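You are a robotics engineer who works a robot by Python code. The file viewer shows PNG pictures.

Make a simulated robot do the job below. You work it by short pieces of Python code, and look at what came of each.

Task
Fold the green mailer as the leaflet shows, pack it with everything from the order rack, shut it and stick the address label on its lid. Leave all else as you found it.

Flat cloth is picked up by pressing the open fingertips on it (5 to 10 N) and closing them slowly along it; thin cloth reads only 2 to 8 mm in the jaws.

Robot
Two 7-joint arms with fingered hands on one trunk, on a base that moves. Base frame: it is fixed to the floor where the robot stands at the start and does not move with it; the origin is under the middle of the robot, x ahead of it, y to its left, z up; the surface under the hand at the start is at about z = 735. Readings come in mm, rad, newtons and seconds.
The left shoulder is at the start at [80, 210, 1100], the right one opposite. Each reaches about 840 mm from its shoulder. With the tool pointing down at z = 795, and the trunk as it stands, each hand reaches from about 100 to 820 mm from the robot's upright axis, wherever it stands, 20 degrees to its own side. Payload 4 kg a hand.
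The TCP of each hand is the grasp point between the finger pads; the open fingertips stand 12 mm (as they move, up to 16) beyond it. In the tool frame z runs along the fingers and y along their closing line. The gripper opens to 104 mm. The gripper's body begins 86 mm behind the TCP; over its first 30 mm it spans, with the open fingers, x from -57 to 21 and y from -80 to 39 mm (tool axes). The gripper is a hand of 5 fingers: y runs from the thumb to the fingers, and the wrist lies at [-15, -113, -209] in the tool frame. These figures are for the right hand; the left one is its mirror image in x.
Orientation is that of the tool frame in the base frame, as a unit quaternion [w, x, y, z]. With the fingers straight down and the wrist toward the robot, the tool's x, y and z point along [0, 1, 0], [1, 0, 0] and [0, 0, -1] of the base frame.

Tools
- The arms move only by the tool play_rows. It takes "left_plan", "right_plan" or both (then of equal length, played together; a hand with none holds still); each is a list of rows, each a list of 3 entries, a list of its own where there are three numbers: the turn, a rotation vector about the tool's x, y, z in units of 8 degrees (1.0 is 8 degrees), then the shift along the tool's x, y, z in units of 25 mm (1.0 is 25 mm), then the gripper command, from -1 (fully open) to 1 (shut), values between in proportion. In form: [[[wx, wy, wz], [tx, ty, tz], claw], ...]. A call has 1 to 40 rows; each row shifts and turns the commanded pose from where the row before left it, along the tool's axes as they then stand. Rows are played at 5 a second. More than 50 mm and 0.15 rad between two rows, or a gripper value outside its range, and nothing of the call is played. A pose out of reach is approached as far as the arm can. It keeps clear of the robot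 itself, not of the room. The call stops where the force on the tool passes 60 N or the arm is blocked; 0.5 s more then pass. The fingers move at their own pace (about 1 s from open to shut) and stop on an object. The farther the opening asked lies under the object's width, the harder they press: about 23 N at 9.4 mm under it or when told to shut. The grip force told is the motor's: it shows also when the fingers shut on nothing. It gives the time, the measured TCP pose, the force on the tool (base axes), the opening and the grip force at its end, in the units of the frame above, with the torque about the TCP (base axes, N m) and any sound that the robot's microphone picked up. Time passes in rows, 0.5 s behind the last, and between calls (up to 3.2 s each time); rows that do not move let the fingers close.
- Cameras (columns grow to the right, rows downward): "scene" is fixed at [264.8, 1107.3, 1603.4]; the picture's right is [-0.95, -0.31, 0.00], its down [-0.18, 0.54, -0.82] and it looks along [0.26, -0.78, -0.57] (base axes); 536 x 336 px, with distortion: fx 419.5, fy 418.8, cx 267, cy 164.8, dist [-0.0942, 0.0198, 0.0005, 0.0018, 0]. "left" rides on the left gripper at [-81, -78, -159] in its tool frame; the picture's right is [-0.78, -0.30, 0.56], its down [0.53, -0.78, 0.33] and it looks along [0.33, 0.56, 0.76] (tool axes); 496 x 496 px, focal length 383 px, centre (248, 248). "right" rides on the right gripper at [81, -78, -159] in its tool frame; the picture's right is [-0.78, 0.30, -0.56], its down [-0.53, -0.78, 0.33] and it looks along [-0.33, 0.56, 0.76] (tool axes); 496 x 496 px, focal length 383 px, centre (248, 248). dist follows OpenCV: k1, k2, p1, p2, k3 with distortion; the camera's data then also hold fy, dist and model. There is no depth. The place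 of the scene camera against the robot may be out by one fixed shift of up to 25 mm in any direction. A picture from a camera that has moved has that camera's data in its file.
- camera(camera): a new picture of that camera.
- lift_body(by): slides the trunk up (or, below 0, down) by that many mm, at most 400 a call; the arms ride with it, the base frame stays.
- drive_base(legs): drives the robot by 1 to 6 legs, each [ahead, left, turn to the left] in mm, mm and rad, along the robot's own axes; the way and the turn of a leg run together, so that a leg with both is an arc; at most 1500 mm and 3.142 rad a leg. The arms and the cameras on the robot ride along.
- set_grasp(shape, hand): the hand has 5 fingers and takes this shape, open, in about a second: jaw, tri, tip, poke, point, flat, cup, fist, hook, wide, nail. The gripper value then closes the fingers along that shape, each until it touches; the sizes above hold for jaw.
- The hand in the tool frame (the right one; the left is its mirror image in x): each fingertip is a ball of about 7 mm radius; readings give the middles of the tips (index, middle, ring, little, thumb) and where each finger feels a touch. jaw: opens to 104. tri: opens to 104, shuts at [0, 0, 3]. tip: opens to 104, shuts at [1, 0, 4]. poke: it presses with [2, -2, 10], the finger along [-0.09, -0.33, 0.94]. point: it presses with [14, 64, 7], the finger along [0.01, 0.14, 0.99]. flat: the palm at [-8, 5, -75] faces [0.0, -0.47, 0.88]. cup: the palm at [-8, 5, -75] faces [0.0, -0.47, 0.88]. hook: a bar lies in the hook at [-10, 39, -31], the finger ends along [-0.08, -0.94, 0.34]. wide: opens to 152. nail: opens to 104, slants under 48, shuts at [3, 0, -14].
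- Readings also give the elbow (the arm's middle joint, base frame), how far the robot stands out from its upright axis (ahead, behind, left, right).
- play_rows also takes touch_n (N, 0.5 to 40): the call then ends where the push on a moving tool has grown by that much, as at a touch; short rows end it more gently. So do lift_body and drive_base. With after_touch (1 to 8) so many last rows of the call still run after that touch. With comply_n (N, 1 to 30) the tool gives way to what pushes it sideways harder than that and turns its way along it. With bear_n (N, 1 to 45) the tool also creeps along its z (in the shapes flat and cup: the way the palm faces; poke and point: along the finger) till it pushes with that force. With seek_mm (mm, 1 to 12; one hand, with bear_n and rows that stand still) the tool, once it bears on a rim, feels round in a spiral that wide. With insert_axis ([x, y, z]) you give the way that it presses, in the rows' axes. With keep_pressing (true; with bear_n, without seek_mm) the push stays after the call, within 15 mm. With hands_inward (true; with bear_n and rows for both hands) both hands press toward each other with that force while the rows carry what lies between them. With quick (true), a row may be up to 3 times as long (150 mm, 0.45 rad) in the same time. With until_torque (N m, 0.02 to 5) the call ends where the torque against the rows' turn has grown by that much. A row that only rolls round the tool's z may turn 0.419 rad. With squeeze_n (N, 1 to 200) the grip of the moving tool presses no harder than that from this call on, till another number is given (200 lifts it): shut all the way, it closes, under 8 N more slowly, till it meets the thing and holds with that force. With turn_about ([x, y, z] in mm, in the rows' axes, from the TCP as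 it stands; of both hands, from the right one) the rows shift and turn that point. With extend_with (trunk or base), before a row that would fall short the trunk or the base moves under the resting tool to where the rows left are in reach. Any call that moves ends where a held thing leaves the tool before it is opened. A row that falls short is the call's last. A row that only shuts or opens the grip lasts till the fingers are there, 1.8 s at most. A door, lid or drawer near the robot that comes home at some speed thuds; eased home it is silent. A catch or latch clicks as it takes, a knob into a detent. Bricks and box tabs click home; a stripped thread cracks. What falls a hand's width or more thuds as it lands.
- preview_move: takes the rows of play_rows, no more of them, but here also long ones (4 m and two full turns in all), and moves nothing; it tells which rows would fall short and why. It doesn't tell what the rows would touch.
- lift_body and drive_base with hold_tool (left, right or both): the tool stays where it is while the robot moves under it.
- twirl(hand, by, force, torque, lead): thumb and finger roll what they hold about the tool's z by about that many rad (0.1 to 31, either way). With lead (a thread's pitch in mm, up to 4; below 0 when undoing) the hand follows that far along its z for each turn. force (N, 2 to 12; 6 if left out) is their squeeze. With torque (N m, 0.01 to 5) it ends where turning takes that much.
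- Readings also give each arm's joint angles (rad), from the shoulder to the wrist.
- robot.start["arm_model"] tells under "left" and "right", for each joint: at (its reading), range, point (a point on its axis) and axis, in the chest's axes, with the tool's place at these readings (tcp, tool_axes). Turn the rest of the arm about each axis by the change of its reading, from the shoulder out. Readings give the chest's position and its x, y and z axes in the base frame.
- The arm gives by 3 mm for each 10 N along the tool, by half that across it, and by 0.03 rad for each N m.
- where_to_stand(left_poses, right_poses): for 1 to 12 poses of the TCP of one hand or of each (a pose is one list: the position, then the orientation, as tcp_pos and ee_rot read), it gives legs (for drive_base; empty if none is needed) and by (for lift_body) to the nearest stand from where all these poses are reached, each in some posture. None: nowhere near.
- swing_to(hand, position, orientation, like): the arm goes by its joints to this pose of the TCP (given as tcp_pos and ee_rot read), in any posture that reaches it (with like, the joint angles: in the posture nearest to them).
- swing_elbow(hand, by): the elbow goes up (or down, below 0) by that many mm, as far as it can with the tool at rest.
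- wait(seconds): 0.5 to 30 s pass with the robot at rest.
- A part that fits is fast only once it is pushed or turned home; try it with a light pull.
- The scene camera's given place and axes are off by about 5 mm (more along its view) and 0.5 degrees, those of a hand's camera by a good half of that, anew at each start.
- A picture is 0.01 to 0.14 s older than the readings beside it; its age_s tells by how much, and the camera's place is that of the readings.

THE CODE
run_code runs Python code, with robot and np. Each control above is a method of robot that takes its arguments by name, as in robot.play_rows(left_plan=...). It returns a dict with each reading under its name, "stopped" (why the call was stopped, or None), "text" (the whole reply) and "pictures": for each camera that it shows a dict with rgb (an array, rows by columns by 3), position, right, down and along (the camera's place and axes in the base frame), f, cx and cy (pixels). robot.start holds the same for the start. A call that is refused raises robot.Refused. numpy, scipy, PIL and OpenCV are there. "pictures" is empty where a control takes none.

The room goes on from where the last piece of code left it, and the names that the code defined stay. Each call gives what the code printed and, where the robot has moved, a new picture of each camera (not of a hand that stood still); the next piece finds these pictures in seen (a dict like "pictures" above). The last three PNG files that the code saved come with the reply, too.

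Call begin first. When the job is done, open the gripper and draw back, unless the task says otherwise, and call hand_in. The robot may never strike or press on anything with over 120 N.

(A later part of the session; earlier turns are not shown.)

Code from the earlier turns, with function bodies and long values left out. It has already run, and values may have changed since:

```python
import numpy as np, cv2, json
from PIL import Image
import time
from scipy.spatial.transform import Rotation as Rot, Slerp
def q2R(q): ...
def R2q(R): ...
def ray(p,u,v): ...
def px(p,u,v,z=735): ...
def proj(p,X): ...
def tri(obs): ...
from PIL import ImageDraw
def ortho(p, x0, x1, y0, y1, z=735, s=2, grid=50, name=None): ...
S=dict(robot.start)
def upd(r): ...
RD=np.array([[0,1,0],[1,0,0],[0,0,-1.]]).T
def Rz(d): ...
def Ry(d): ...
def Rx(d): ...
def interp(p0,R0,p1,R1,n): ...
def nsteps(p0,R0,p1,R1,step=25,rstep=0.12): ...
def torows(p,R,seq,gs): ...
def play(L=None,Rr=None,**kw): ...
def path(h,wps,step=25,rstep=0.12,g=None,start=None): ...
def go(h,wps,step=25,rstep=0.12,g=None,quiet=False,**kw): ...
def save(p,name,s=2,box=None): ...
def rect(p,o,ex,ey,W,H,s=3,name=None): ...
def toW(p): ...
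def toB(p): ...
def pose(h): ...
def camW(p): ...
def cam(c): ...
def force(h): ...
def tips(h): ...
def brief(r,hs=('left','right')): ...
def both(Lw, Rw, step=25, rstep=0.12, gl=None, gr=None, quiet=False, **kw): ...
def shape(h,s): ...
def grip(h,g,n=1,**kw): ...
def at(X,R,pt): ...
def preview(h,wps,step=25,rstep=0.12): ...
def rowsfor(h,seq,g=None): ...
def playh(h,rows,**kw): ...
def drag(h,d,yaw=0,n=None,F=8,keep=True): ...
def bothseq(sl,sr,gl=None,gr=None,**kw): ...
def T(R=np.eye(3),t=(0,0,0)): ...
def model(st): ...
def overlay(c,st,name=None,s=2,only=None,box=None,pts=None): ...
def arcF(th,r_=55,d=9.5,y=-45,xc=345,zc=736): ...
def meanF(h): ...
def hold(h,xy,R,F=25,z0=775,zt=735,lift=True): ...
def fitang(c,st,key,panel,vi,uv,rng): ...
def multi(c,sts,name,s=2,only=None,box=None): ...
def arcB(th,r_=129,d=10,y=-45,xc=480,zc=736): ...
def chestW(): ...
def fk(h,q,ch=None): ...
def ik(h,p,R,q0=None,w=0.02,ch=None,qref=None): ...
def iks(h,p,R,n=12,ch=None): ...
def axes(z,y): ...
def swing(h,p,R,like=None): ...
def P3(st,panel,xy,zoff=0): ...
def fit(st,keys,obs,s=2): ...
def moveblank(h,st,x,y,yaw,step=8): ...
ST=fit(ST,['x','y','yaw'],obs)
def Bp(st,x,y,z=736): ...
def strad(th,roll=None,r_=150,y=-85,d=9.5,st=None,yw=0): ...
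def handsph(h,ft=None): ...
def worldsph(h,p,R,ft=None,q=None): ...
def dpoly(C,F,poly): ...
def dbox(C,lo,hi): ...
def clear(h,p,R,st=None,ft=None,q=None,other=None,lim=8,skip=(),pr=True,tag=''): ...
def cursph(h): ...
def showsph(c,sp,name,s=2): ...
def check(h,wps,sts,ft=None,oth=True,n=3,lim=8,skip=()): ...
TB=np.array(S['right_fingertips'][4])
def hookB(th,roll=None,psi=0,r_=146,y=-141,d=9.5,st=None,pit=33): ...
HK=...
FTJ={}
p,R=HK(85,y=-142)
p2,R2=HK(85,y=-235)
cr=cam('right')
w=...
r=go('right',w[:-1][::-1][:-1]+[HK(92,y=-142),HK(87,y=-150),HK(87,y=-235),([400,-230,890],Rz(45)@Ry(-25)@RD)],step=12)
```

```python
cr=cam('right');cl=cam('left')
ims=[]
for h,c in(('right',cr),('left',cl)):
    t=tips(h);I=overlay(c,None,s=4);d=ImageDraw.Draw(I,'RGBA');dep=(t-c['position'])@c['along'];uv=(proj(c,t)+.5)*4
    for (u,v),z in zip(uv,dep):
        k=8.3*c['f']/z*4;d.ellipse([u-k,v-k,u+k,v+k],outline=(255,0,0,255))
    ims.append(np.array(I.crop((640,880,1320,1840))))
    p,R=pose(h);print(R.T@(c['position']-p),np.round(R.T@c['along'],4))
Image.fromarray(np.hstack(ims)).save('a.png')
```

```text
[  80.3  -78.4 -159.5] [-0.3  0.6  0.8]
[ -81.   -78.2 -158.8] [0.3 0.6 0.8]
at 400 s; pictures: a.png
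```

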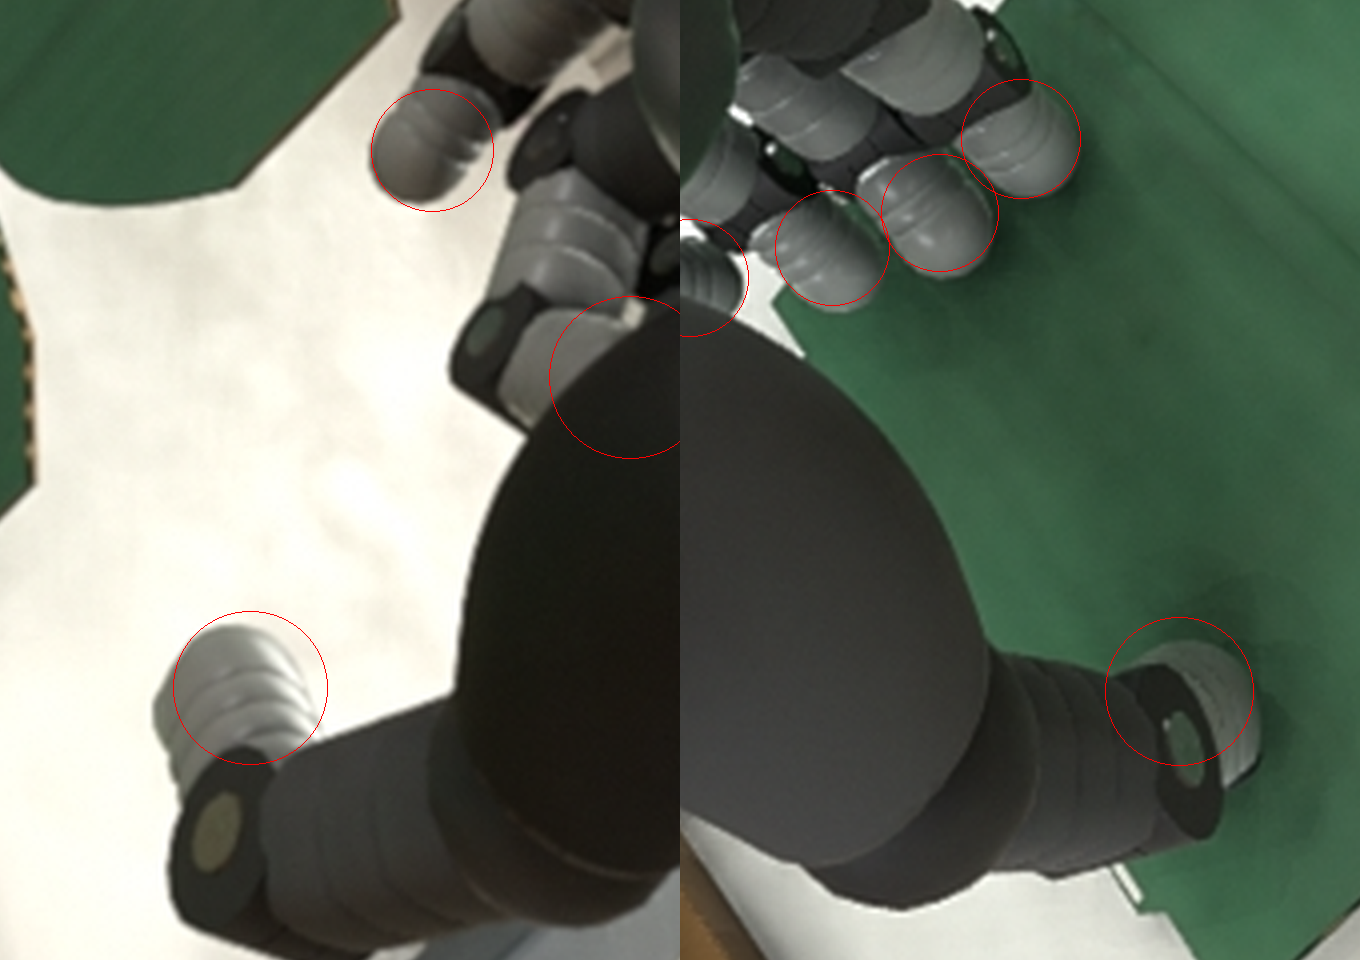

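```python
ST.update(x=422,y=-13,yaw=-10.8,B=90.5,F=82)
RH=Rz(ST['yaw']-85)@RD;ph=Bp(ST,3,52,749.5)
for F_ in(82,130):clear('left',ph,RH,dict(ST,F=F_),FTJ[-0.2],ik('left',ph,RH)[0],skip=('base',),lim=12,tag=F_)
p0,R0=pose('left')
w=[(p0+[0,0,12],R0),(p0+[-10,0,90],R0),(ph+[-5,20,90],RH),(ph+[0,0,25],RH)]
check('left',w,ST,skip=('base',))
def pushP(st,key,ang,xy,R,pt,d=9.5,panel=None):
    F=model(dict(st,**{key:ang}))[0][panel or key];return at((F@np.array([xy[0],xy[1],-d,1.]))[:3],R,pt)
RN=Rz(ST['yaw']+5)@Ry(-35)@RD
wr=[([300,-130,880],Rz(10)@Ry(-30)@RD),pushP(ST,'F',82,(52,42),RN,TB,35)]+[pushP(ST,'F',a,(52,42),RN,TB) for a in(85,100,115,124,131)]
check('right',wr,[dict(ST,F=a) for a in(82,82,85,100,115,124,130)],oth=worldsph('left',ph,RH,FTJ[-0.2],ik('left',ph,RH)[0]));preview('right',wr)
```

```text
82 table/index3:2 table/middle3:2 table/thumb3:3 B/little1:6 B/little2:6 B/little3:7 lid/palm:4 lid/little1:6 lid/little2:8 SL/thumb3:11
130 table/index3:2 table/middle3:2 table/thumb3:3 F/thumb2:11 F/thumb1:11 B/little1:6 B/little2:6 B/little3:7 lid/palm:4 lid/little1:6 lid/little2:8 SL/thumb3:11
0 [458.  193.8 761.7] err 0 mar 0.72 table/index3:6 table/middle3:6 table/thumb3:7 IL/index3:4 IL/middle3:5 IL/thumb3:5
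1 [448.  193.8 839.7] err 0 mar 0.71 clear
2 [429.7  57.5 839.5] err 0 mar 0.68 DL/ring2:8 DL/ring1:8 lid/little2:8 DL/little2:8
3 [434.7  37.5 774.5] err 0 mar 0.75 lid/palm:4 B/little2:7 B/little3:8 lid/little1:5 lid/little2:7
0 [ 300. -130.  880.] err 0 mar 0.15 clear
1 [342.  -37.3 799.1] err 0 mar 0.44 clear
2 [369.4 -42.5 803.4] err 0 mar 0.55 F/thumb3:0
3 [382.8 -45.1 805.3] err 0 mar 0.61 F/thumb3:0
4 [396.3 -47.6 803.6] err 0 mar 0.69 F/thumb3:0
5 [404.  -49.1 800.9] err 0 mar 0.74 F/thumb3:0
6 [409.6 -50.2 797.9] err 0 mar 0.78 F/thumb3:-1
every row is in reach
at 400 s; pictures: scene
```

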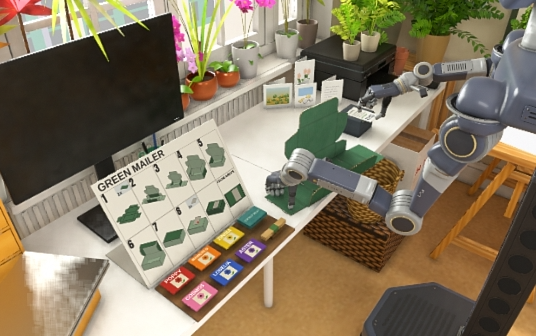

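```python
r=go('left',w,step=15,quiet=True)
r=hold('left',ph[:2],RH,22)
r=go('right',wr[:2],step=20,quiet=True)
cl=cam('left');overlay(cl,ST,'a.png',2)
```

```text
t=410.0 stopped=None
 left: p=[435.6  37.8 749.5] z=[0.01, -0.01, -1.0] y=[-0.1, -0.99, 0.01] F=[-3.5  1.6 21.4] w=61.3 ff=0.1 elbow=[163.4 164.2 916.6] j=[-0.19, 0.69, 0.17, 0.95, 0.56, -1.64, -1.57]
  >> left_mean force: [-1.75, 1.38, 17.12]
  >> left_still pressing with: 22
  >> left_touch: [[-9.2, 40.4, 11.9], [6.8, 38.0, 12.1], -, -, [-4.5, -45.5, 11.5]]
  >> right_mean force: [-0.12, 0.04, -0.1]
[[426.3   1.  746. ]
 [442.7  -1.7 746.9]
 [457.7  -3.3 749.8]
 [473.5  -5.3 762.7]
 [438.2  78.  747.5]]
at 414 s; pictures: scene, right, left, a.png
```

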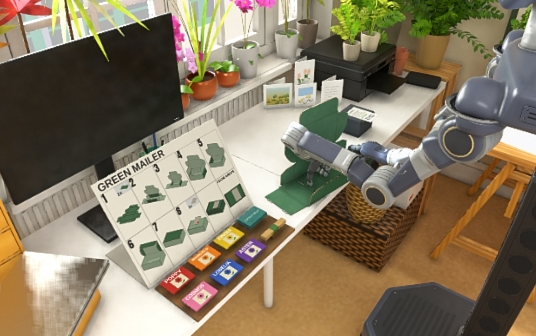

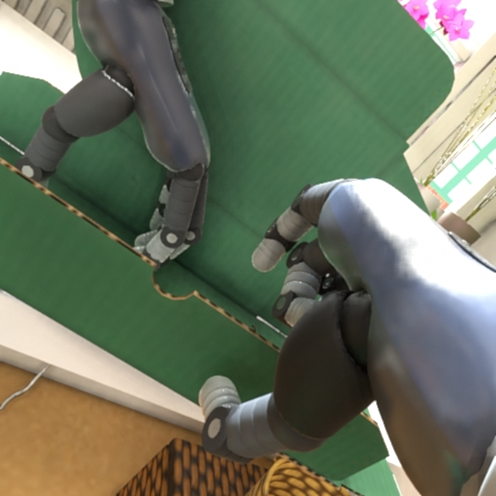

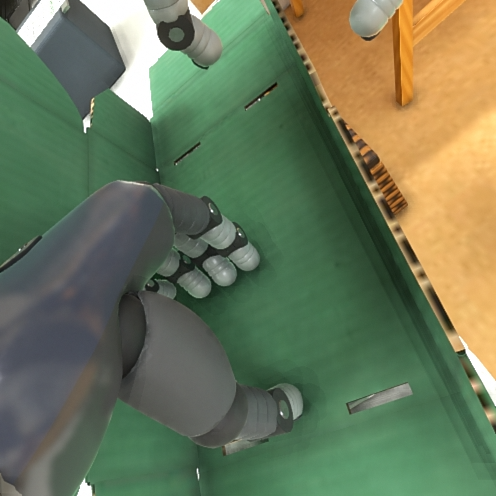

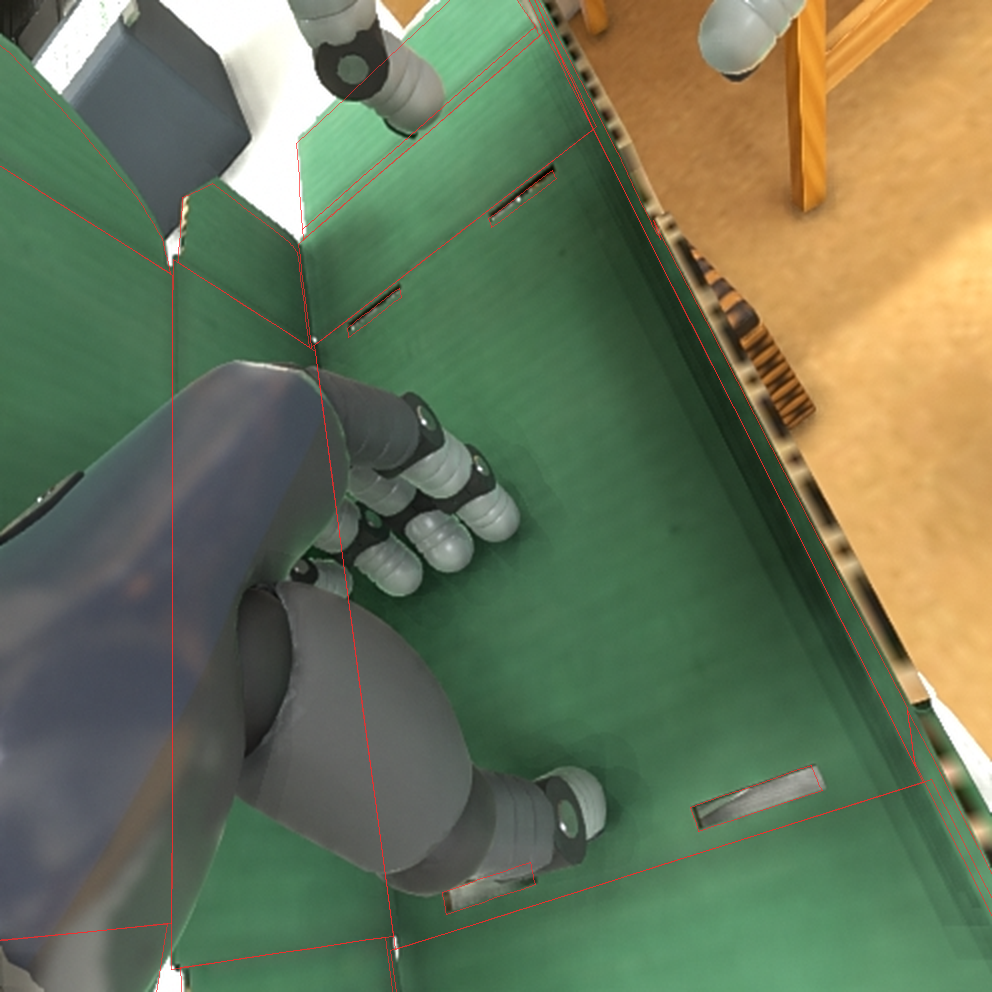

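```python
ST.update(x=421.5)
wf=[pushP(ST,'F',a,(52,42),RN,TB) for a in(85,100,115,122,127)]
r=go('right',wf,step=7,quiet=True);print(meanF('right'))
multi(cam('left'),[dict(ST,F=a) for a in(120,125,130)],'a.png',1.5,only=['F','slot01','slot0-1'])
r=go('right',wf[:-1][::-1]+[pushP(ST,'F',85,(52,42),RN,TB,25)],step=8,quiet=True)
multi(cam('left'),[dict(ST,F=a) for a in(85,90,95)],'b.png',1.5,only=['F','slot01','slot0-1'])
```

```text
[-3.8  0.5  1. ]
at 420 s; pictures: scene, right, a.png, b.png
```

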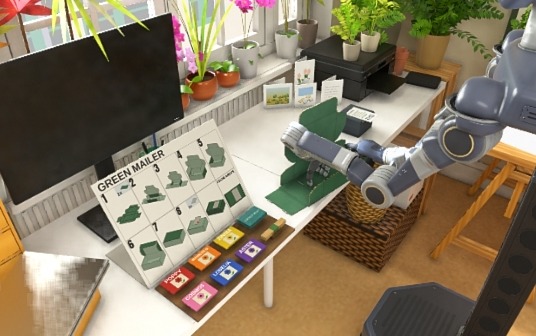

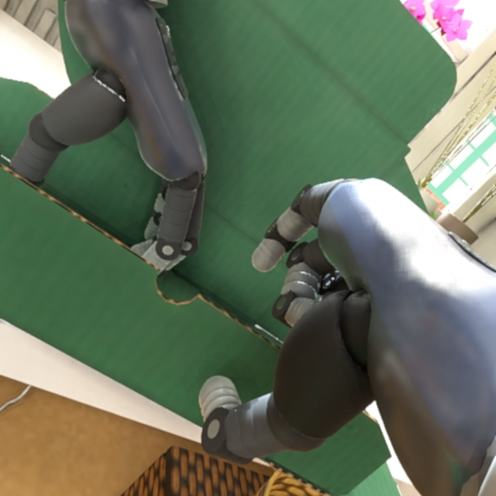

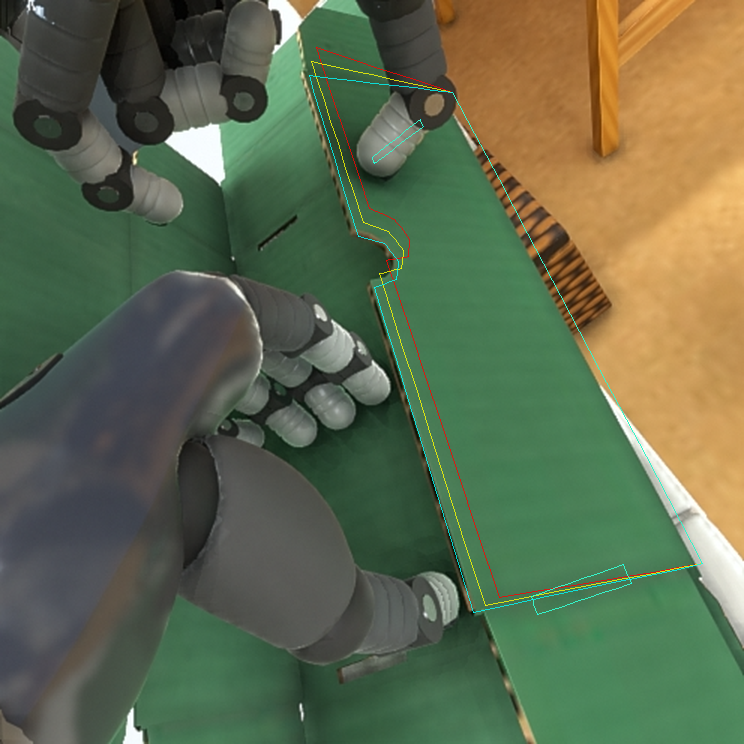

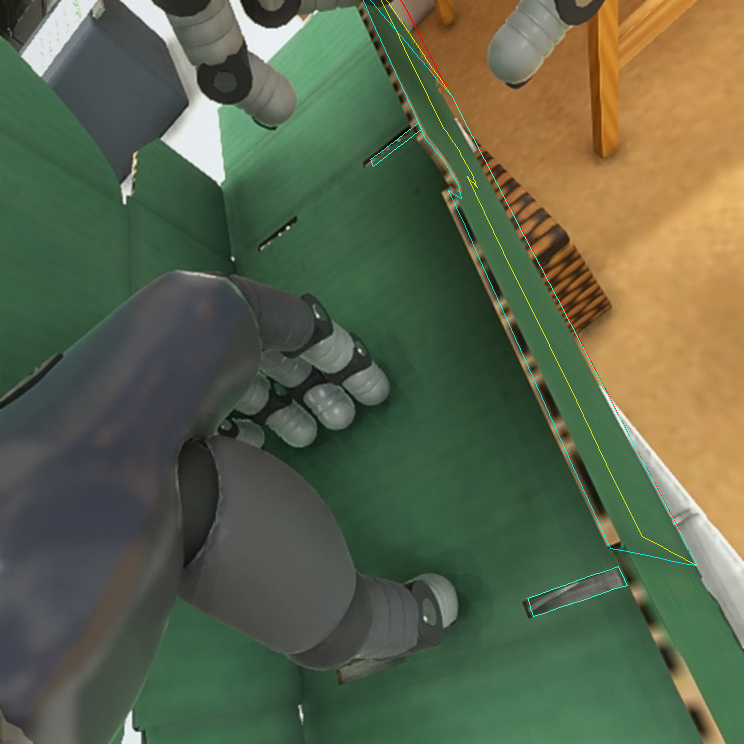

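```python
ST.update(F=95)
IB=np.array(S['right_fingertips'][0]);print(IB)
RV=Rz(ST['yaw']+5)@Ry(-5)@RD
def pullF(a,d=-9.5):return pushP(ST,'F',a,(54,55),RV,IB,d)
w=[(pullF(95,-25)[0]+[0,0,40],RV),pullF(95,-25),pullF(95)]
check('right',w,ST)
r=go('right',w[:2],step=12,quiet=True)
r=go('right',[pullF(95),pullF(87),pullF(78)],step=5,quiet=True);print(meanF('right'))
multi(cam('left'),[dict(ST,F=a) for a in(75,80,85)],'a.png',1.5,only=['F','slot01','slot0-1'])
r=go('right',[pullF(87),pullF(95,-20)],step=5,quiet=True)
multi(cam('left'),[dict(ST,F=a) for a in(85,90,95)],'b.png',1.5,only=['F','slot01','slot0-1'])
```

```text
[-0.5 36.9 -4.9]
0 [338.4 -55.9 819.5] err 0 mar 0.19 clear
1 [338.4 -55.9 779.5] err 0 mar 0.31 F/middle2:0 F/ring2:5 F/ring1:5
2 [323.2 -53.  780.9] err 0 mar 0.30 F/middle2:-1 F/middle1:-1 F/ring2:3 F/index3:0
[ 0.9 -0.1  0.2]
at 427 s; pictures: scene, right, a.png, b.png
```

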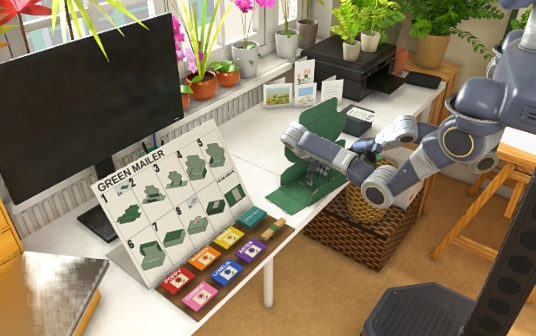

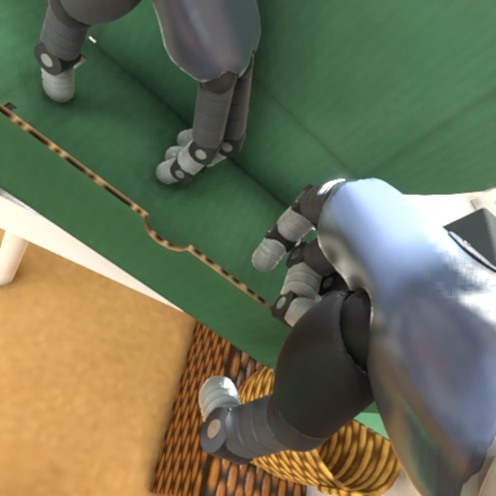

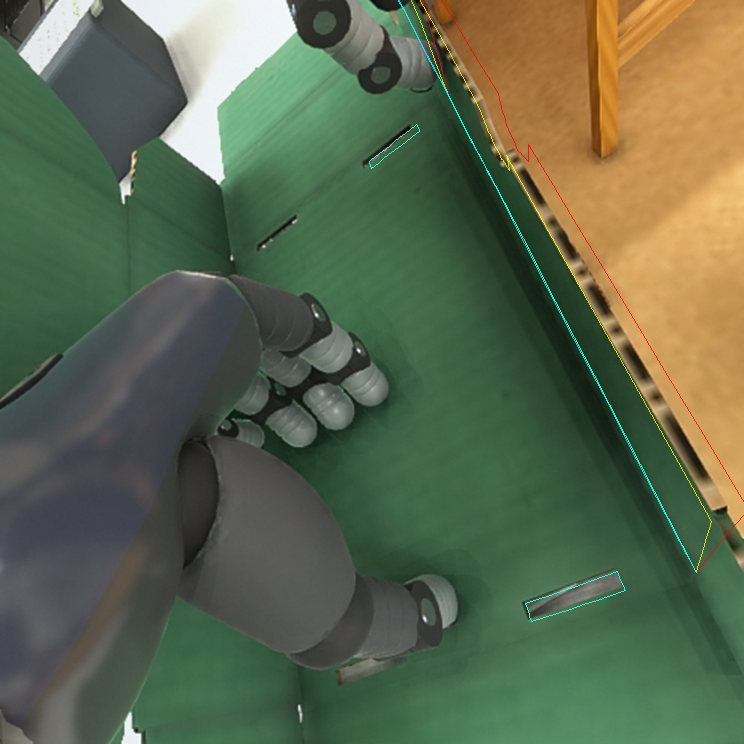

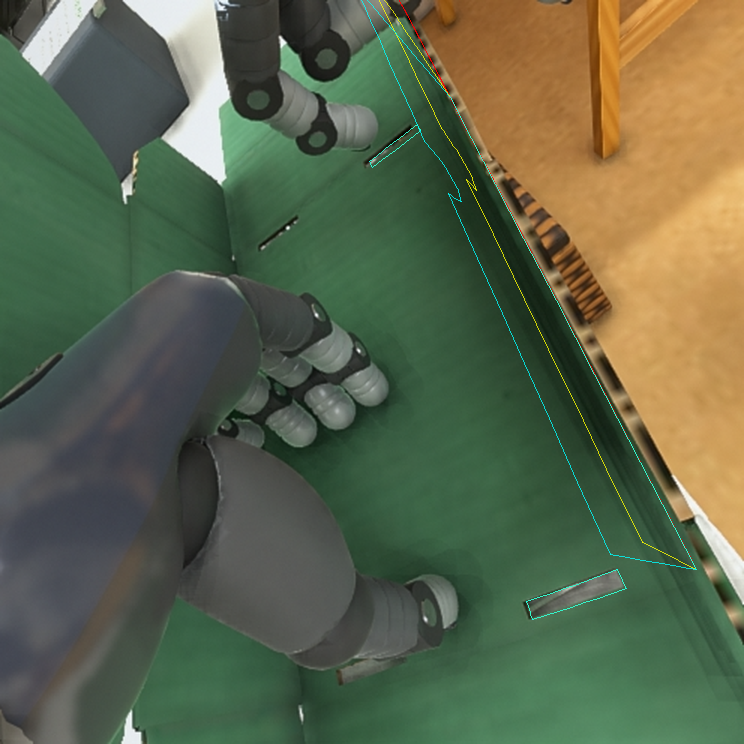

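```python
p,R=pose('right');print(r.get('right_touch'))
r=go('right',[(p+[0,0,45],R)],step=10,quiet=True)
multi(cam('left'),[dict(ST,F=a) for a in(85,90,95)],'b.png',1.5,only=['F','slot01','slot0-1'])
```

```text
None
at 428 s; pictures: scene, right, b.png
```

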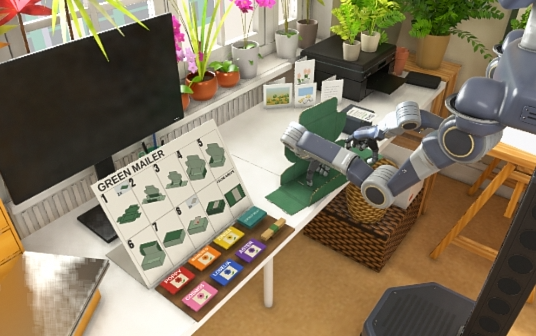

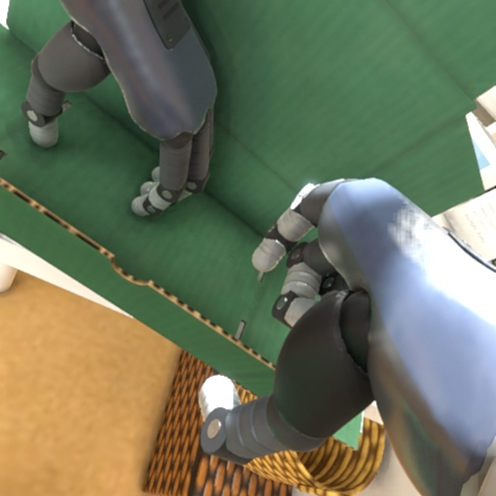

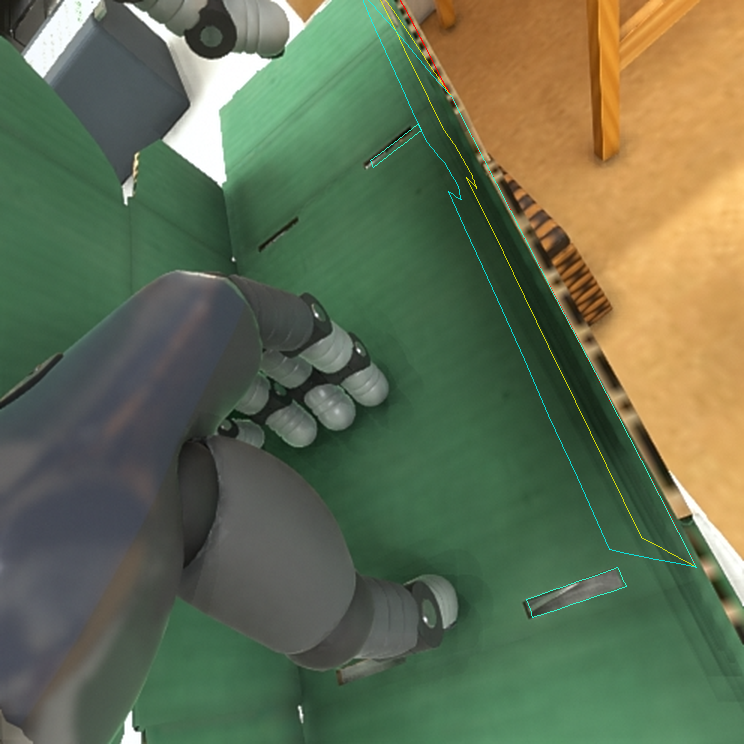

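```python
ST.update(F=85)
r=go('right',[pushP(ST,'F',85,(52,42),RN,TB,28),pushP(ST,'F',85,(52,42),RN,TB,14),pushP(ST,'F',89,(52,42),RN,TB,10),pushP(ST,'F',89,(52,42),RN,TB,25)],step=8,quiet=True)
multi(cam('left'),[dict(ST,F=a) for a in(85,90,95)],'b.png',1.5,only=['F','slot01','slot0-1'])
ST.update(F=90)
FT={'poke':[[2.3,1.2,3.4],[-9.8,-3.9,-46.3],[-25,-7,-54.6],[-36.7,-9.2,-61],[6.8,-3.1,-41.1]],
 'point':[[15.4,67.3,-2.5],[-9.5,-8.6,-52],[-24.9,-10.4,-56.6],[-37.9,-11.1,-60.3],[17.9,34.7,-26.8]],
 'nail-.15':[[-.3,36.5,-5.2],[-9,-3.9,-48],[-25,-7,-55],[-36,-7.8,-62],[0,-37.5,-6.2]],
 'nail-1':[[.3,57.5,2.6],[-9,-3.9,-47],[-25,-7,-55],[-37,-8,-62],[0,-59.2,2]],
 'jaw-1':[[6,58,3],[-11,59,4],[-28,60,0],[-43,57,-19],[0,-60,2]],'jaw1':[[6,7,4],[-11,7,4],[-27,8,0],[-42,10,-12],[0,-8,3]],
 'jaw-.2':[[5.6,38.2,4.5],[-11.1,37.7,4.1],[-27,39.5,.5],[-42.9,40.2,-12.3],[0,-38.4,2.7]]}
def ftof(h,k):
    f=np.array(FT[k],float).copy()
    if h=='left':f[:,0]*=-1
    return f
LEAF=T(np.array([[.49,0,-.87],[0,1,0],[.87,0,.49]]),(522,0,735))
def sdf(C,st,other=None,skip=(),only=None):
    if only is None:
        d=np.minimum(dbox(C,[362,-2000,700],[1000,2000,735]),dbox(C,[455,-422,735],[568,-306,807])-6)
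        d=np.minimum(d,dbox(C,[422,-408,803],[540,-323,809])-8);d=np.minimum(d,dbox(C,[365,277,735],[520,720,765])-6)
        m=C[:,1]>190
        if m.any():d[m]=np.minimum(d[m],np.minimum(dpoly(C[m],LEAF,[(0,267),(310,267),(310,700),(0,700)]),dbox(C[m],[560,267,735],[700,700,790]))-6)
    else:d=np.full(len(C),1e3)
    if st is not None:
        F,W,Pn=model(st)
        for k in F:
            if k in skip or (only is not None and k not in only):continue
            m=dbox(C,W[k].min(0),W[k].max(0))<65
            if m.any():d[m]=np.minimum(d[m],dpoly(C[m],F[k],Pn[k])-0.8)
    if other is not None:
        C2,r2,_=other;m=dbox(C,C2.min(0),C2.max(0))<110
        if m.any():
            from scipy.spatial import cKDTree
            dd,ii=cKDTree(C2).query(C[m],k=4);d[m]=np.minimum(d[m],(dd-r2[ii]).min(1)-6)
    return d
RS=Rot.random(6000,random_state=1).as_matrix();RS=RS[RS[:,2,2]<0.35]
def clr(h,ft,fi,X,Rs,st,other=None,near=16,skip=()):
    # clearance of all spheres but those near the contact ball
    C,r,n=handsph(h,ft);pt=ft[fi] if np.isscalar(fi) else np.array(fi);dn=np.linalg.norm(C-pt,axis=1);m=dn>near;C=C[m];r=r[m];bonus=np.clip((40-dn[m])/4,0,6)
    W=X+np.einsum('kij,nj->kni',Rs,C-pt)
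    return (sdf(W.reshape(-1,3),st,other,skip).reshape(len(Rs),-1)-r+bonus).min(1)
def reach(h,p,R,q0=None):
    best=None
    for q in([q0] if q0 is not None else [])+[[.6,.7,-1,1.5,.4,-1.2,.6] if h=='right' else [.3,.7,.3,1.5,.3,-1.3,-.6]]:
        s_=ik(h,p,R,q)
        if s_[1]<2 and s_[2]<1.5 and(best is None or s_[4]>best[4]):best=s_
        if best is not None and best[4]>.3:break
    return best
def rdesc(R): return f"z={np.round(R[:,2],2).tolist()} y={np.round(R[:,1],2).tolist()}"
def search(h,key,fi,pts,other=None,top=6,cap=14,Rs=None,pref=None,skip=()):
    ft=ftof(h,key) if isinstance(key,str) else key;Rs=RS if Rs is None else Rs;c=np.full(len(Rs),1e3);idx=np.arange(len(Rs));pt=ft[fi] if np.isscalar(fi) else np.array(fi)
    for X,st in pts:
        c[idx]=np.minimum(c[idx],clr(h,ft,fi,X,Rs[idx],st,other,skip=skip));idx=idx[c[idx]>-3]
        if len(idx)==0:print(key,'none');return []
    pref=pref if pref is not None else Rz(25 if h=='right' else -25)@Ry(-20)@RD
    ang=np.degrees(np.arccos(np.clip((np.einsum('kij,ij->k',Rs[idx],pref)-1)/2,-1,1)))
    o=idx[np.argsort(-(np.minimum(c[idx],cap)-ang/12))];out=[]
    for i in o[:40]:
        ms=[];q=None
        for X,st in(pts[0],pts[-1]):
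            s_=reach(h,X-Rs[i]@pt,Rs[i],q)
            if s_ is None:break
            q=s_[0];ms.append(s_[4])
        if len(ms)==2:out.append((Rs[i],c[i],min(ms)))
        if len(out)>=top:break
    print(key if isinstance(key,str) else '',fi,len(idx),'free')
    for R,cc,m in out:print('   ',rdesc(R),'clear %.0f margin %.2f'%(cc,m))
    return out
def ballP(st,key,ang,xy,d=9.3,panel=None):
    s_=dict(st,**{key:ang});return (model(s_)[0][panel or key]@np.array([xy[0],xy[1],-d,1.]))[:3],s_
EY={'FR':-1,'FL':1,'BL':-1,'BR':1}
t0=time.time();oth=cursph('left')
for key,fi in(('poke',0),('point',0),('nail-.15',4),('nail-1',4)):
    search('right',key,fi,[ballP(ST,'FR',a,(45,35*EY['FR'])) for a in(0,30,60,90,120)],oth,3)
print(time.time()-t0)
```

```text
poke 0 262 free
    z=[0.51, 0.58, -0.63] y=[0.54, 0.36, 0.76] clear 9 margin 0.81
    z=[0.43, 0.62, -0.65] y=[0.37, 0.54, 0.76] clear 8 margin 0.69
    z=[0.56, 0.52, -0.64] y=[0.57, 0.32, 0.76] clear 7 margin 0.84
point 0 528 free
    z=[0.44, 0.38, -0.81] y=[0.11, 0.88, 0.47] clear 9 margin 0.17
    z=[0.37, 0.48, -0.8] y=[0.77, 0.32, 0.55] clear 7 margin 0.76
    z=[0.24, 0.27, -0.93] y=[0.5, 0.79, 0.36] clear 6 margin 0.66
nail-.15 4 122 free
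    z=[0.43, 0.62, -0.65] y=[0.37, 0.54, 0.76] clear 12 margin 0.76
    z=[0.42, 0.74, -0.53] y=[0.39, 0.39, 0.84] clear 12 margin 0.63
    z=[0.26, 0.69, -0.67] y=[0.66, 0.38, 0.65] clear 11 margin 0.78
nail-1 4 397 free
    z=[0.62, 0.77, -0.14] y=[0.4, -0.16, 0.9] clear 12 margin 0.50
    z=[0.63, 0.59, -0.5] y=[0.52, 0.15, 0.84] clear 10 margin 0.87
    z=[0.51, 0.58, -0.63] y=[0.54, 0.36, 0.76] clear 9 margin 0.90
16.658971786499023
at 431 s; pictures: scene, right, b.png
```

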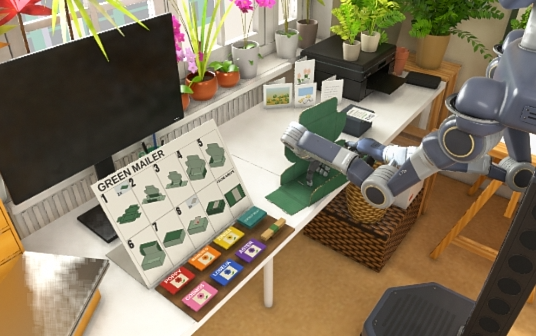

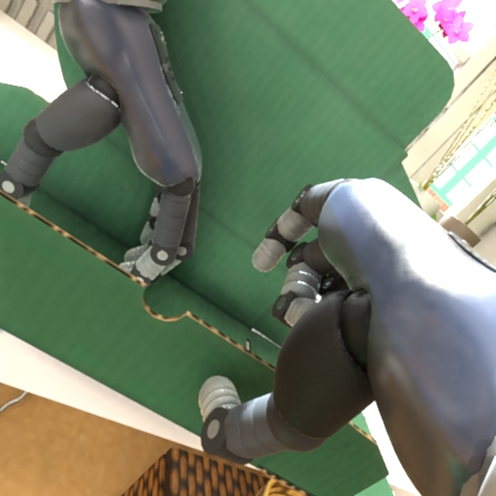

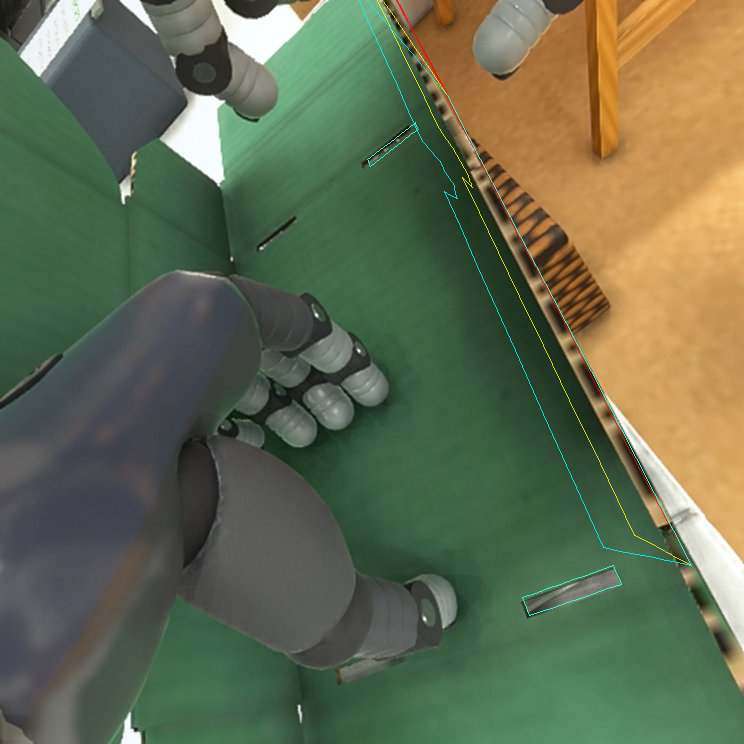

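```python
ST.update(F=88)
RE=axes([0.43,0.62,-0.65],[0.37,0.54,0.76])
def earW(st,key,angs,R,pt,xy=(45,33),d=9.3): return [at(ballP(st,key,a,(xy[0],xy[1]*EY[key]),d)[0],R,pt) for a in angs]
a0=earW(ST,'FR',[0],RE,TB,d=28)[0]
angs=[0,15,30,45,60,75,90,105,120]
w=[(a0[0]+[-10,0,25],RE),a0]+earW(ST,'FR',angs,RE,TB)
check('right',w,[ST,ST]+[dict(ST,FR=a) for a in angs],n=2);preview('right',w)
for rng in((0,30,60,90,120),(0,25,50),(50,85,120)):
    print(rng)
    for key,fi in(('poke',0),('point',0),('nail-.15',4),('nail-.15',0)):
        search('right',key,fi,[ballP(dict(ST,FR=85),'BR',a,(45,38)) for a in rng],oth,2)
```

```text
0 [ 305.8 -117.6  817.6] err 0 mar 0.66 clear
1 [ 315.8 -117.6  792.6] err 0 mar 0.73 clear
2 [ 334.1 -121.2  793.2] err 0 mar 0.73 FR/thumb3:0 FR/thumb2:7
3 [ 345.7 -124.3  793.6] err 0 mar 0.70 FR/thumb3:0
4 [ 357.7 -124.2  794. ] err 0 mar 0.66 FR/thumb3:0
5 [ 369.3 -121.1  794.4] err 0 mar 0.65 FR/thumb3:0
6 [ 379.7 -115.1  794.7] err 0 mar 0.67 FR/thumb3:0
7 [ 388.1 -106.6  795. ] err 0 mar 0.70 FR/thumb3:-1
8 [394.1 -96.3 795.1] err 0 mar 0.75 FR/thumb3:-1
9 [397.2 -84.7 795.1] err 0 mar 0.79 FR/thumb3:-1
10 [397.2 -72.7 795.1] err 0 mar 0.84 FR/thumb3:-1
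every row is in reach
(0, 30, 60, 90, 120)
poke 0 106 free
    z=[0.18, 0.34, -0.92] y=[0.92, -0.39, 0.04] clear 6 margin 0.85
    z=[0.05, 0.73, -0.69] y=[0.81, -0.43, -0.4] clear 8 margin 0.83
point 0 220 free
    z=[-0.13, 0.43, -0.9] y=[0.8, 0.57, 0.16] clear 8 margin 0.74
    z=[-0.3, 0.73, -0.62] y=[0.79, -0.17, -0.59] clear 12 margin 0.80
nail-.15 4 14 free
    z=[0.63, 0.62, -0.47] y=[-0.51, 0.78, 0.35] clear 2 margin 0.27
    z=[0.28, 0.67, -0.69] y=[0.94, -0.32, 0.07] clear -2 margin 1.05
nail-.15 0 52 free
    z=[0.17, 0.48, -0.86] y=[0.8, 0.45, 0.4] clear -2 margin 0.88
    z=[0.13, 0.38, -0.91] y=[0.6, 0.7, 0.38] clear -2 margin 0.83
(0, 25, 50)
poke 0 466 free
    z=[-0.58, 0.52, -0.62] y=[0.78, 0.58, -0.24] clear 15 margin 0.15
    z=[-0.58, 0.48, -0.66] y=[0.74, 0.65, -0.17] clear 14 margin 0.09
point 0 765 free
    z=[-0.51, 0.2, -0.84] y=[0.8, 0.48, -0.36] clear 14 margin 0.69
    z=[-0.36, 0.26, -0.89] y=[0.89, 0.37, -0.26] clear 13 margin 0.80
nail-.15 4 169 free
    z=[0.06, 0.54, -0.84] y=[-1.0, -0.03, -0.09] clear 15 margin 0.09
    z=[0.32, 0.48, -0.82] y=[-0.95, 0.22, -0.23] clear 10 margin 0.04
nail-.15 0 374 free
    z=[-0.58, 0.48, -0.66] y=[0.74, 0.65, -0.17] clear 12 margin 0.45
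    z=[-0.74, 0.38, -0.55] y=[0.66, 0.6, -0.46] clear 12 margin 0.11
(50, 85, 120)
poke 0 212 free
    z=[0.04, 0.82, -0.57] y=[0.57, -0.49, -0.66] clear 14 margin 0.77
    z=[0.06, 0.87, -0.49] y=[0.61, -0.42, -0.67] clear 14 margin 0.77
point 0 406 free
    z=[0.29, 0.42, -0.86] y=[0.26, 0.83, 0.49] clear 12 margin 0.68
    z=[0.13, 0.38, -0.91] y=[0.6, 0.7, 0.38] clear 10 margin 0.71
nail-.15 4 65 free
    z=[0.5, 0.39, -0.77] y=[-0.4, 0.9, 0.2] clear 10 margin 0.73
    z=[0.48, 0.37, -0.8] y=[-0.47, 0.87, 0.12] clear 8 margin 0.72
nail-.15 0 156 free
    z=[-0.25, 0.97, -0.06] y=[0.3, 0.02, -0.95] clear 9 margin 0.58
    z=[-0.24, 0.95, -0.21] y=[0.48, -0.07, -0.87] clear 8 margin 0.70
at 431 s; pictures: scene
```

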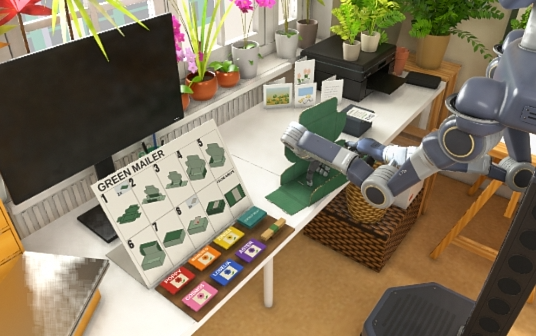

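```python
p,R=pose('right')
r=go('right',[(p+[-20,-20,15],R)]+w[:2],step=20,quiet=True)
r=go('right',w[2:],step=7);print(meanF('right'))
multi(cam('left'),[dict(ST,FR=a) for a in(110,120,130)],'a.png',3,only=['F','FR','slot01','slot0-1'],box=(100,0,400,250))
r=go('right',earW(ST,'FR',[105,90,75,60],RE,TB),step=8,quiet=True)
multi(cam('left'),[dict(ST,FR=a) for a in(70,80,90)],'b.png',3,only=['F','FR','slot01','slot0-1'],box=(100,0,400,250))
```

```text
t=438.0 stopped=None
 right: p=[396.7 -71.7 796.2] z=[0.43, 0.62, -0.65] y=[0.37, 0.54, 0.76] F=[ 0.6 -1.8  0.3] w=59.3 ff=0.1 elbow=[  -5.4 -362.   898.7] j=[-1.75, -0.49, 1.37, 1.42, 2.24, -0.7, -1.85]
  >> left_still pressing with: 22
  >> left_touch: [-, [7.3, 37.6, 12.4], -, -, [-4.3, -43.9, 11.4]]
  >> right_touch: [-, -, -, -, [5.7, -37.4, 3.1]]
[ 0.3 -1.   0.2]
at 441 s; pictures: scene, right, a.png, b.png
```

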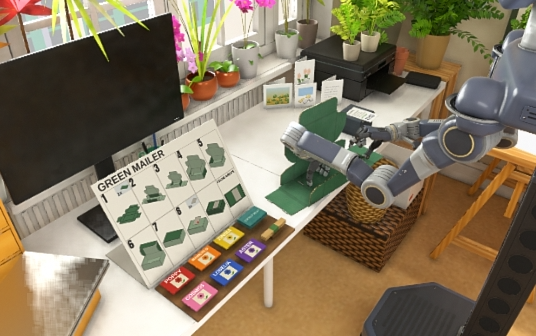

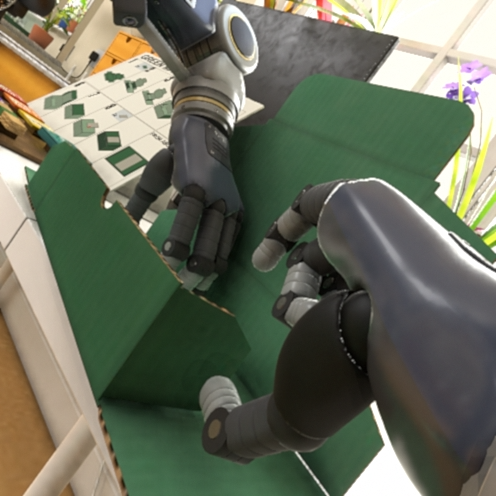

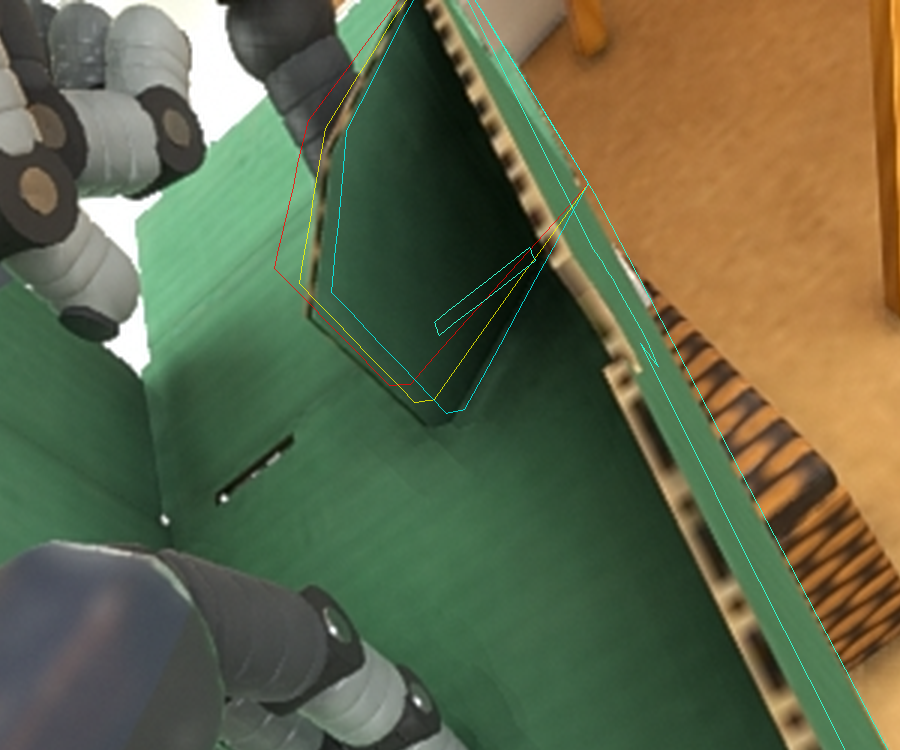

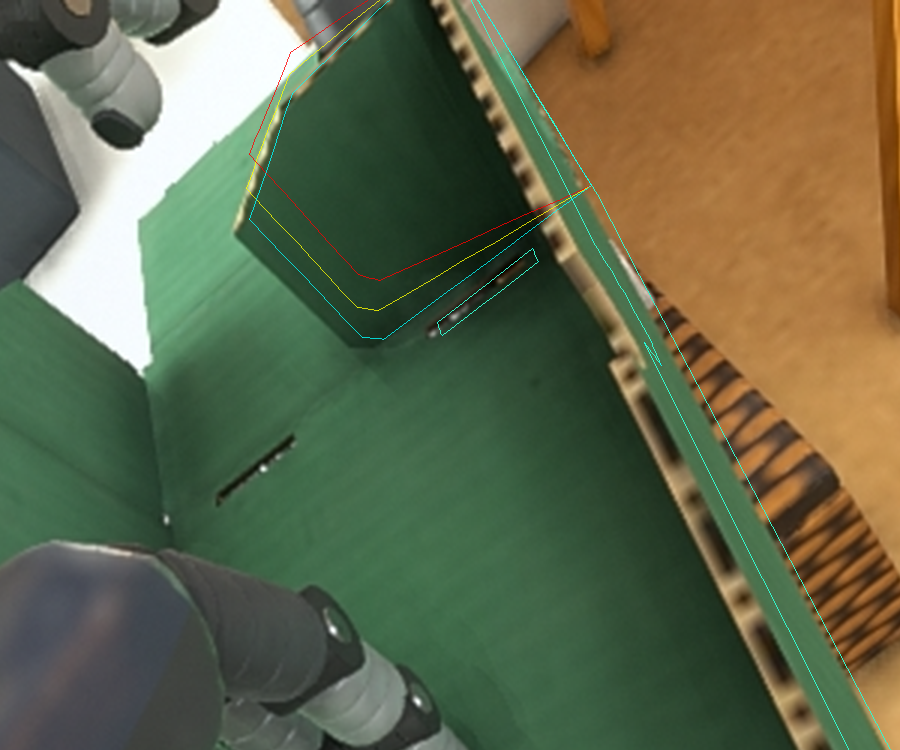

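```python
ST.update(F=91,FR=88)
p,R=pose('right')
r=go('right',[(p+[-5,-40,40],R),([400,-210,860],axes([0.1,0.55,-0.83],[0.95,-0.1,0]))],step=20)
shape('right','poke');print(S['right_fingertips'])
def slerpR(A,B,f): return A@Rot.from_rotvec(Rot.from_matrix(A.T@B).as_rotvec()*f).as_matrix()
Ra=axes([-0.1,0.62,-0.78],[0.95,-0.1,-0.25]);Rb=axes([0.1,0.73,-0.68],[0.8,-0.4,-0.4])
pt=ftof('right','poke')[0]
angs=[0,15,30,45,60,75,90,105,119]
def earW2(st,key,angs,Ra,Rb,pt,xy=(45,36),d=9.3): return [at(ballP(st,key,a,(xy[0],xy[1]*EY[key]),d)[0],slerpR(Ra,Rb,a/120),pt) for a in angs]
a0=earW2(ST,'BR',[0],Ra,Rb,pt,d=20)[0];a00=earW2(ST,'BR',[0],Ra,Rb,pt,xy=(95,55),d=20)[0]
w=[a00,a0]+earW2(ST,'BR',angs,Ra,Rb,pt)
check('right',w,[ST,ST]+[dict(ST,BR=a) for a in angs],n=3);preview('right',w)
```

```text
t=444.6 stopped=None
 right: p=[ 402.4 -209.6  860. ] z=[0.1, 0.55, -0.83] y=[0.99, -0.13, 0.04] F=[ 0.7 -1.   0.3] w=59.8 ff=0.1 elbow=[  -0.2 -453.   976.5] j=[-1.69, -0.9, 1.48, 1.86, 1.01, -0.81, 0.68]
  >> left_still pressing with: 22
  >> left_touch: [-, [7.9, 38.7, 12.5], -, -, [-5.7, -44.1, 10.6]]
[[0.6, 6.0, 5.0], [-9.3, -4.2, -43.6], [-24.6, -6.7, -48.1], [-38.6, -9.1, -57.3], [11.3, 1.2, -38.0]]
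0 [ 467.6 -229.4  792.7] err 26 mar 0.00 disp/little1:-4 disp/little2:5 disp/little3:7 label/little1:6 label/palm:7
1 [ 477.2 -180.3  773.7] err 39 mar 0.00 disp/little1:2 disp/palm:3
2 [ 466.7 -178.3  773.6] err 33 mar 0.00 BR/thumb2:4 BR/index3:4 BR/thumb3:5
3 [ 454.6 -176.9  773.5] err 25 mar 0.00 BR/index3:4 BR/thumb2:5 BR/thumb3:6
4 [ 443.3 -172.4  773.3] err 19 mar 0.00 BR/index3:4 BR/thumb2:7 BR/thumb3:8
5 [ 433.5 -165.2  773.2] err 13 mar 0.00 BR/index3:3
6 [ 425.9 -155.7  773.1] err 10 mar 0.00 BR/index3:3
7 [ 420.9 -144.6  773. ] err 8 mar 0.00 BR/index3:2
8 [ 419.  -132.7  772.9] err 8 mar 0.00 BR/index3:1
9 [ 420.3 -120.6  772.9] err 10 mar 0.00 BR/index3:0
10 [ 424.2 -110.1  772.9] err 13 mar 0.00 BR/index3:0 BR/index2:6
right hand would fall short: row 1, 2, 3, 4, 5, 6, 7, 8, 9, 10, 11 (row 1: joint 1 at its end (1 is at the shoulder); short by 49.0 mm and 0.14 rad; another posture of the arm reaches the last pose; with extend_with the robot looks for a place from which the rows are in reach)
at 446 s; pictures: scene, right
```

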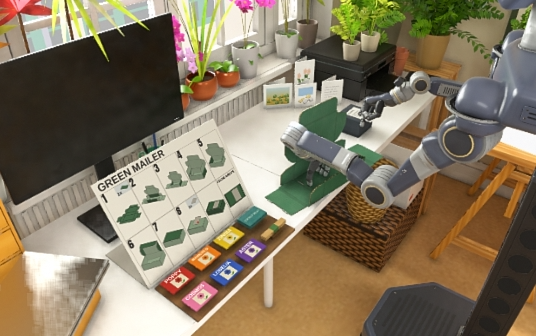

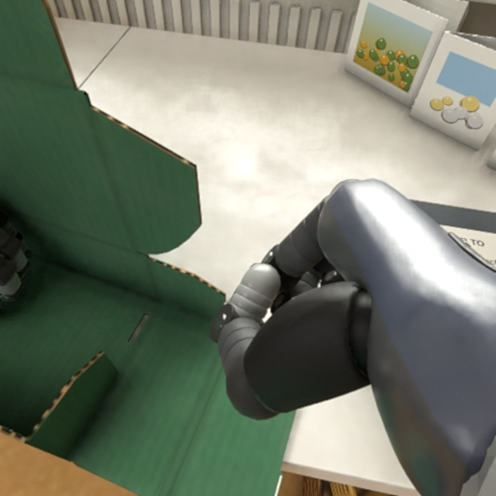

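```python
RF=Rz(20)@Ry(-20)@RD
r=go('right',[([360,-260,930],None),([260,-400,1000],RF)],step=25)
o=iks('right',[260,-400,1000],RF,10)
```

```text
t=449.7 stopped=None
 right: p=[ 258.4 -400.2 1000.6] z=[0.32, 0.11, -0.94] y=[0.88, 0.32, 0.34] F=[-0.  -0.5 -0.7] w=0.1 ff=0.1 elbow=[-140.6 -416.2  980.3] j=[-1.08, -0.94, 2.01, 2.05, 1.66, -1.34, -0.55]
  >> left_still pressing with: 22
  >> left_touch: [-, [7.1, 38.7, 11.6], -, -, [-4.3, -44.5, 10.7]]
  q [-1.13, -0.89, 2.07, 2.03, 1.62, -1.39, -0.54] elbow [-125.5 -412.9  966.1] wrist [  97.7 -475.1 1157.8] margin 0.26
  q [-1.11, -0.91, 2.05, 2.03, -1.51, 1.38, 2.6] elbow [-129.3 -414.4  970. ] wrist [  97.7 -475.  1157.7] margin 0.24
  q [1.51, 0.57, -0.4, 2.03, -1.81, 1.85, 2.56] elbow [  -9.8 -362.7  900.3] wrist [  97.7 -475.  1157.7] margin 0.16
  q [1.51, 0.58, -0.41, 2.03, 1.33, -1.85, -0.58] elbow [ -10.8 -363.3  900.6] wrist [  97.8 -475.1 1157.8] margin 0.16
at 450 s; pictures: scene, right
```

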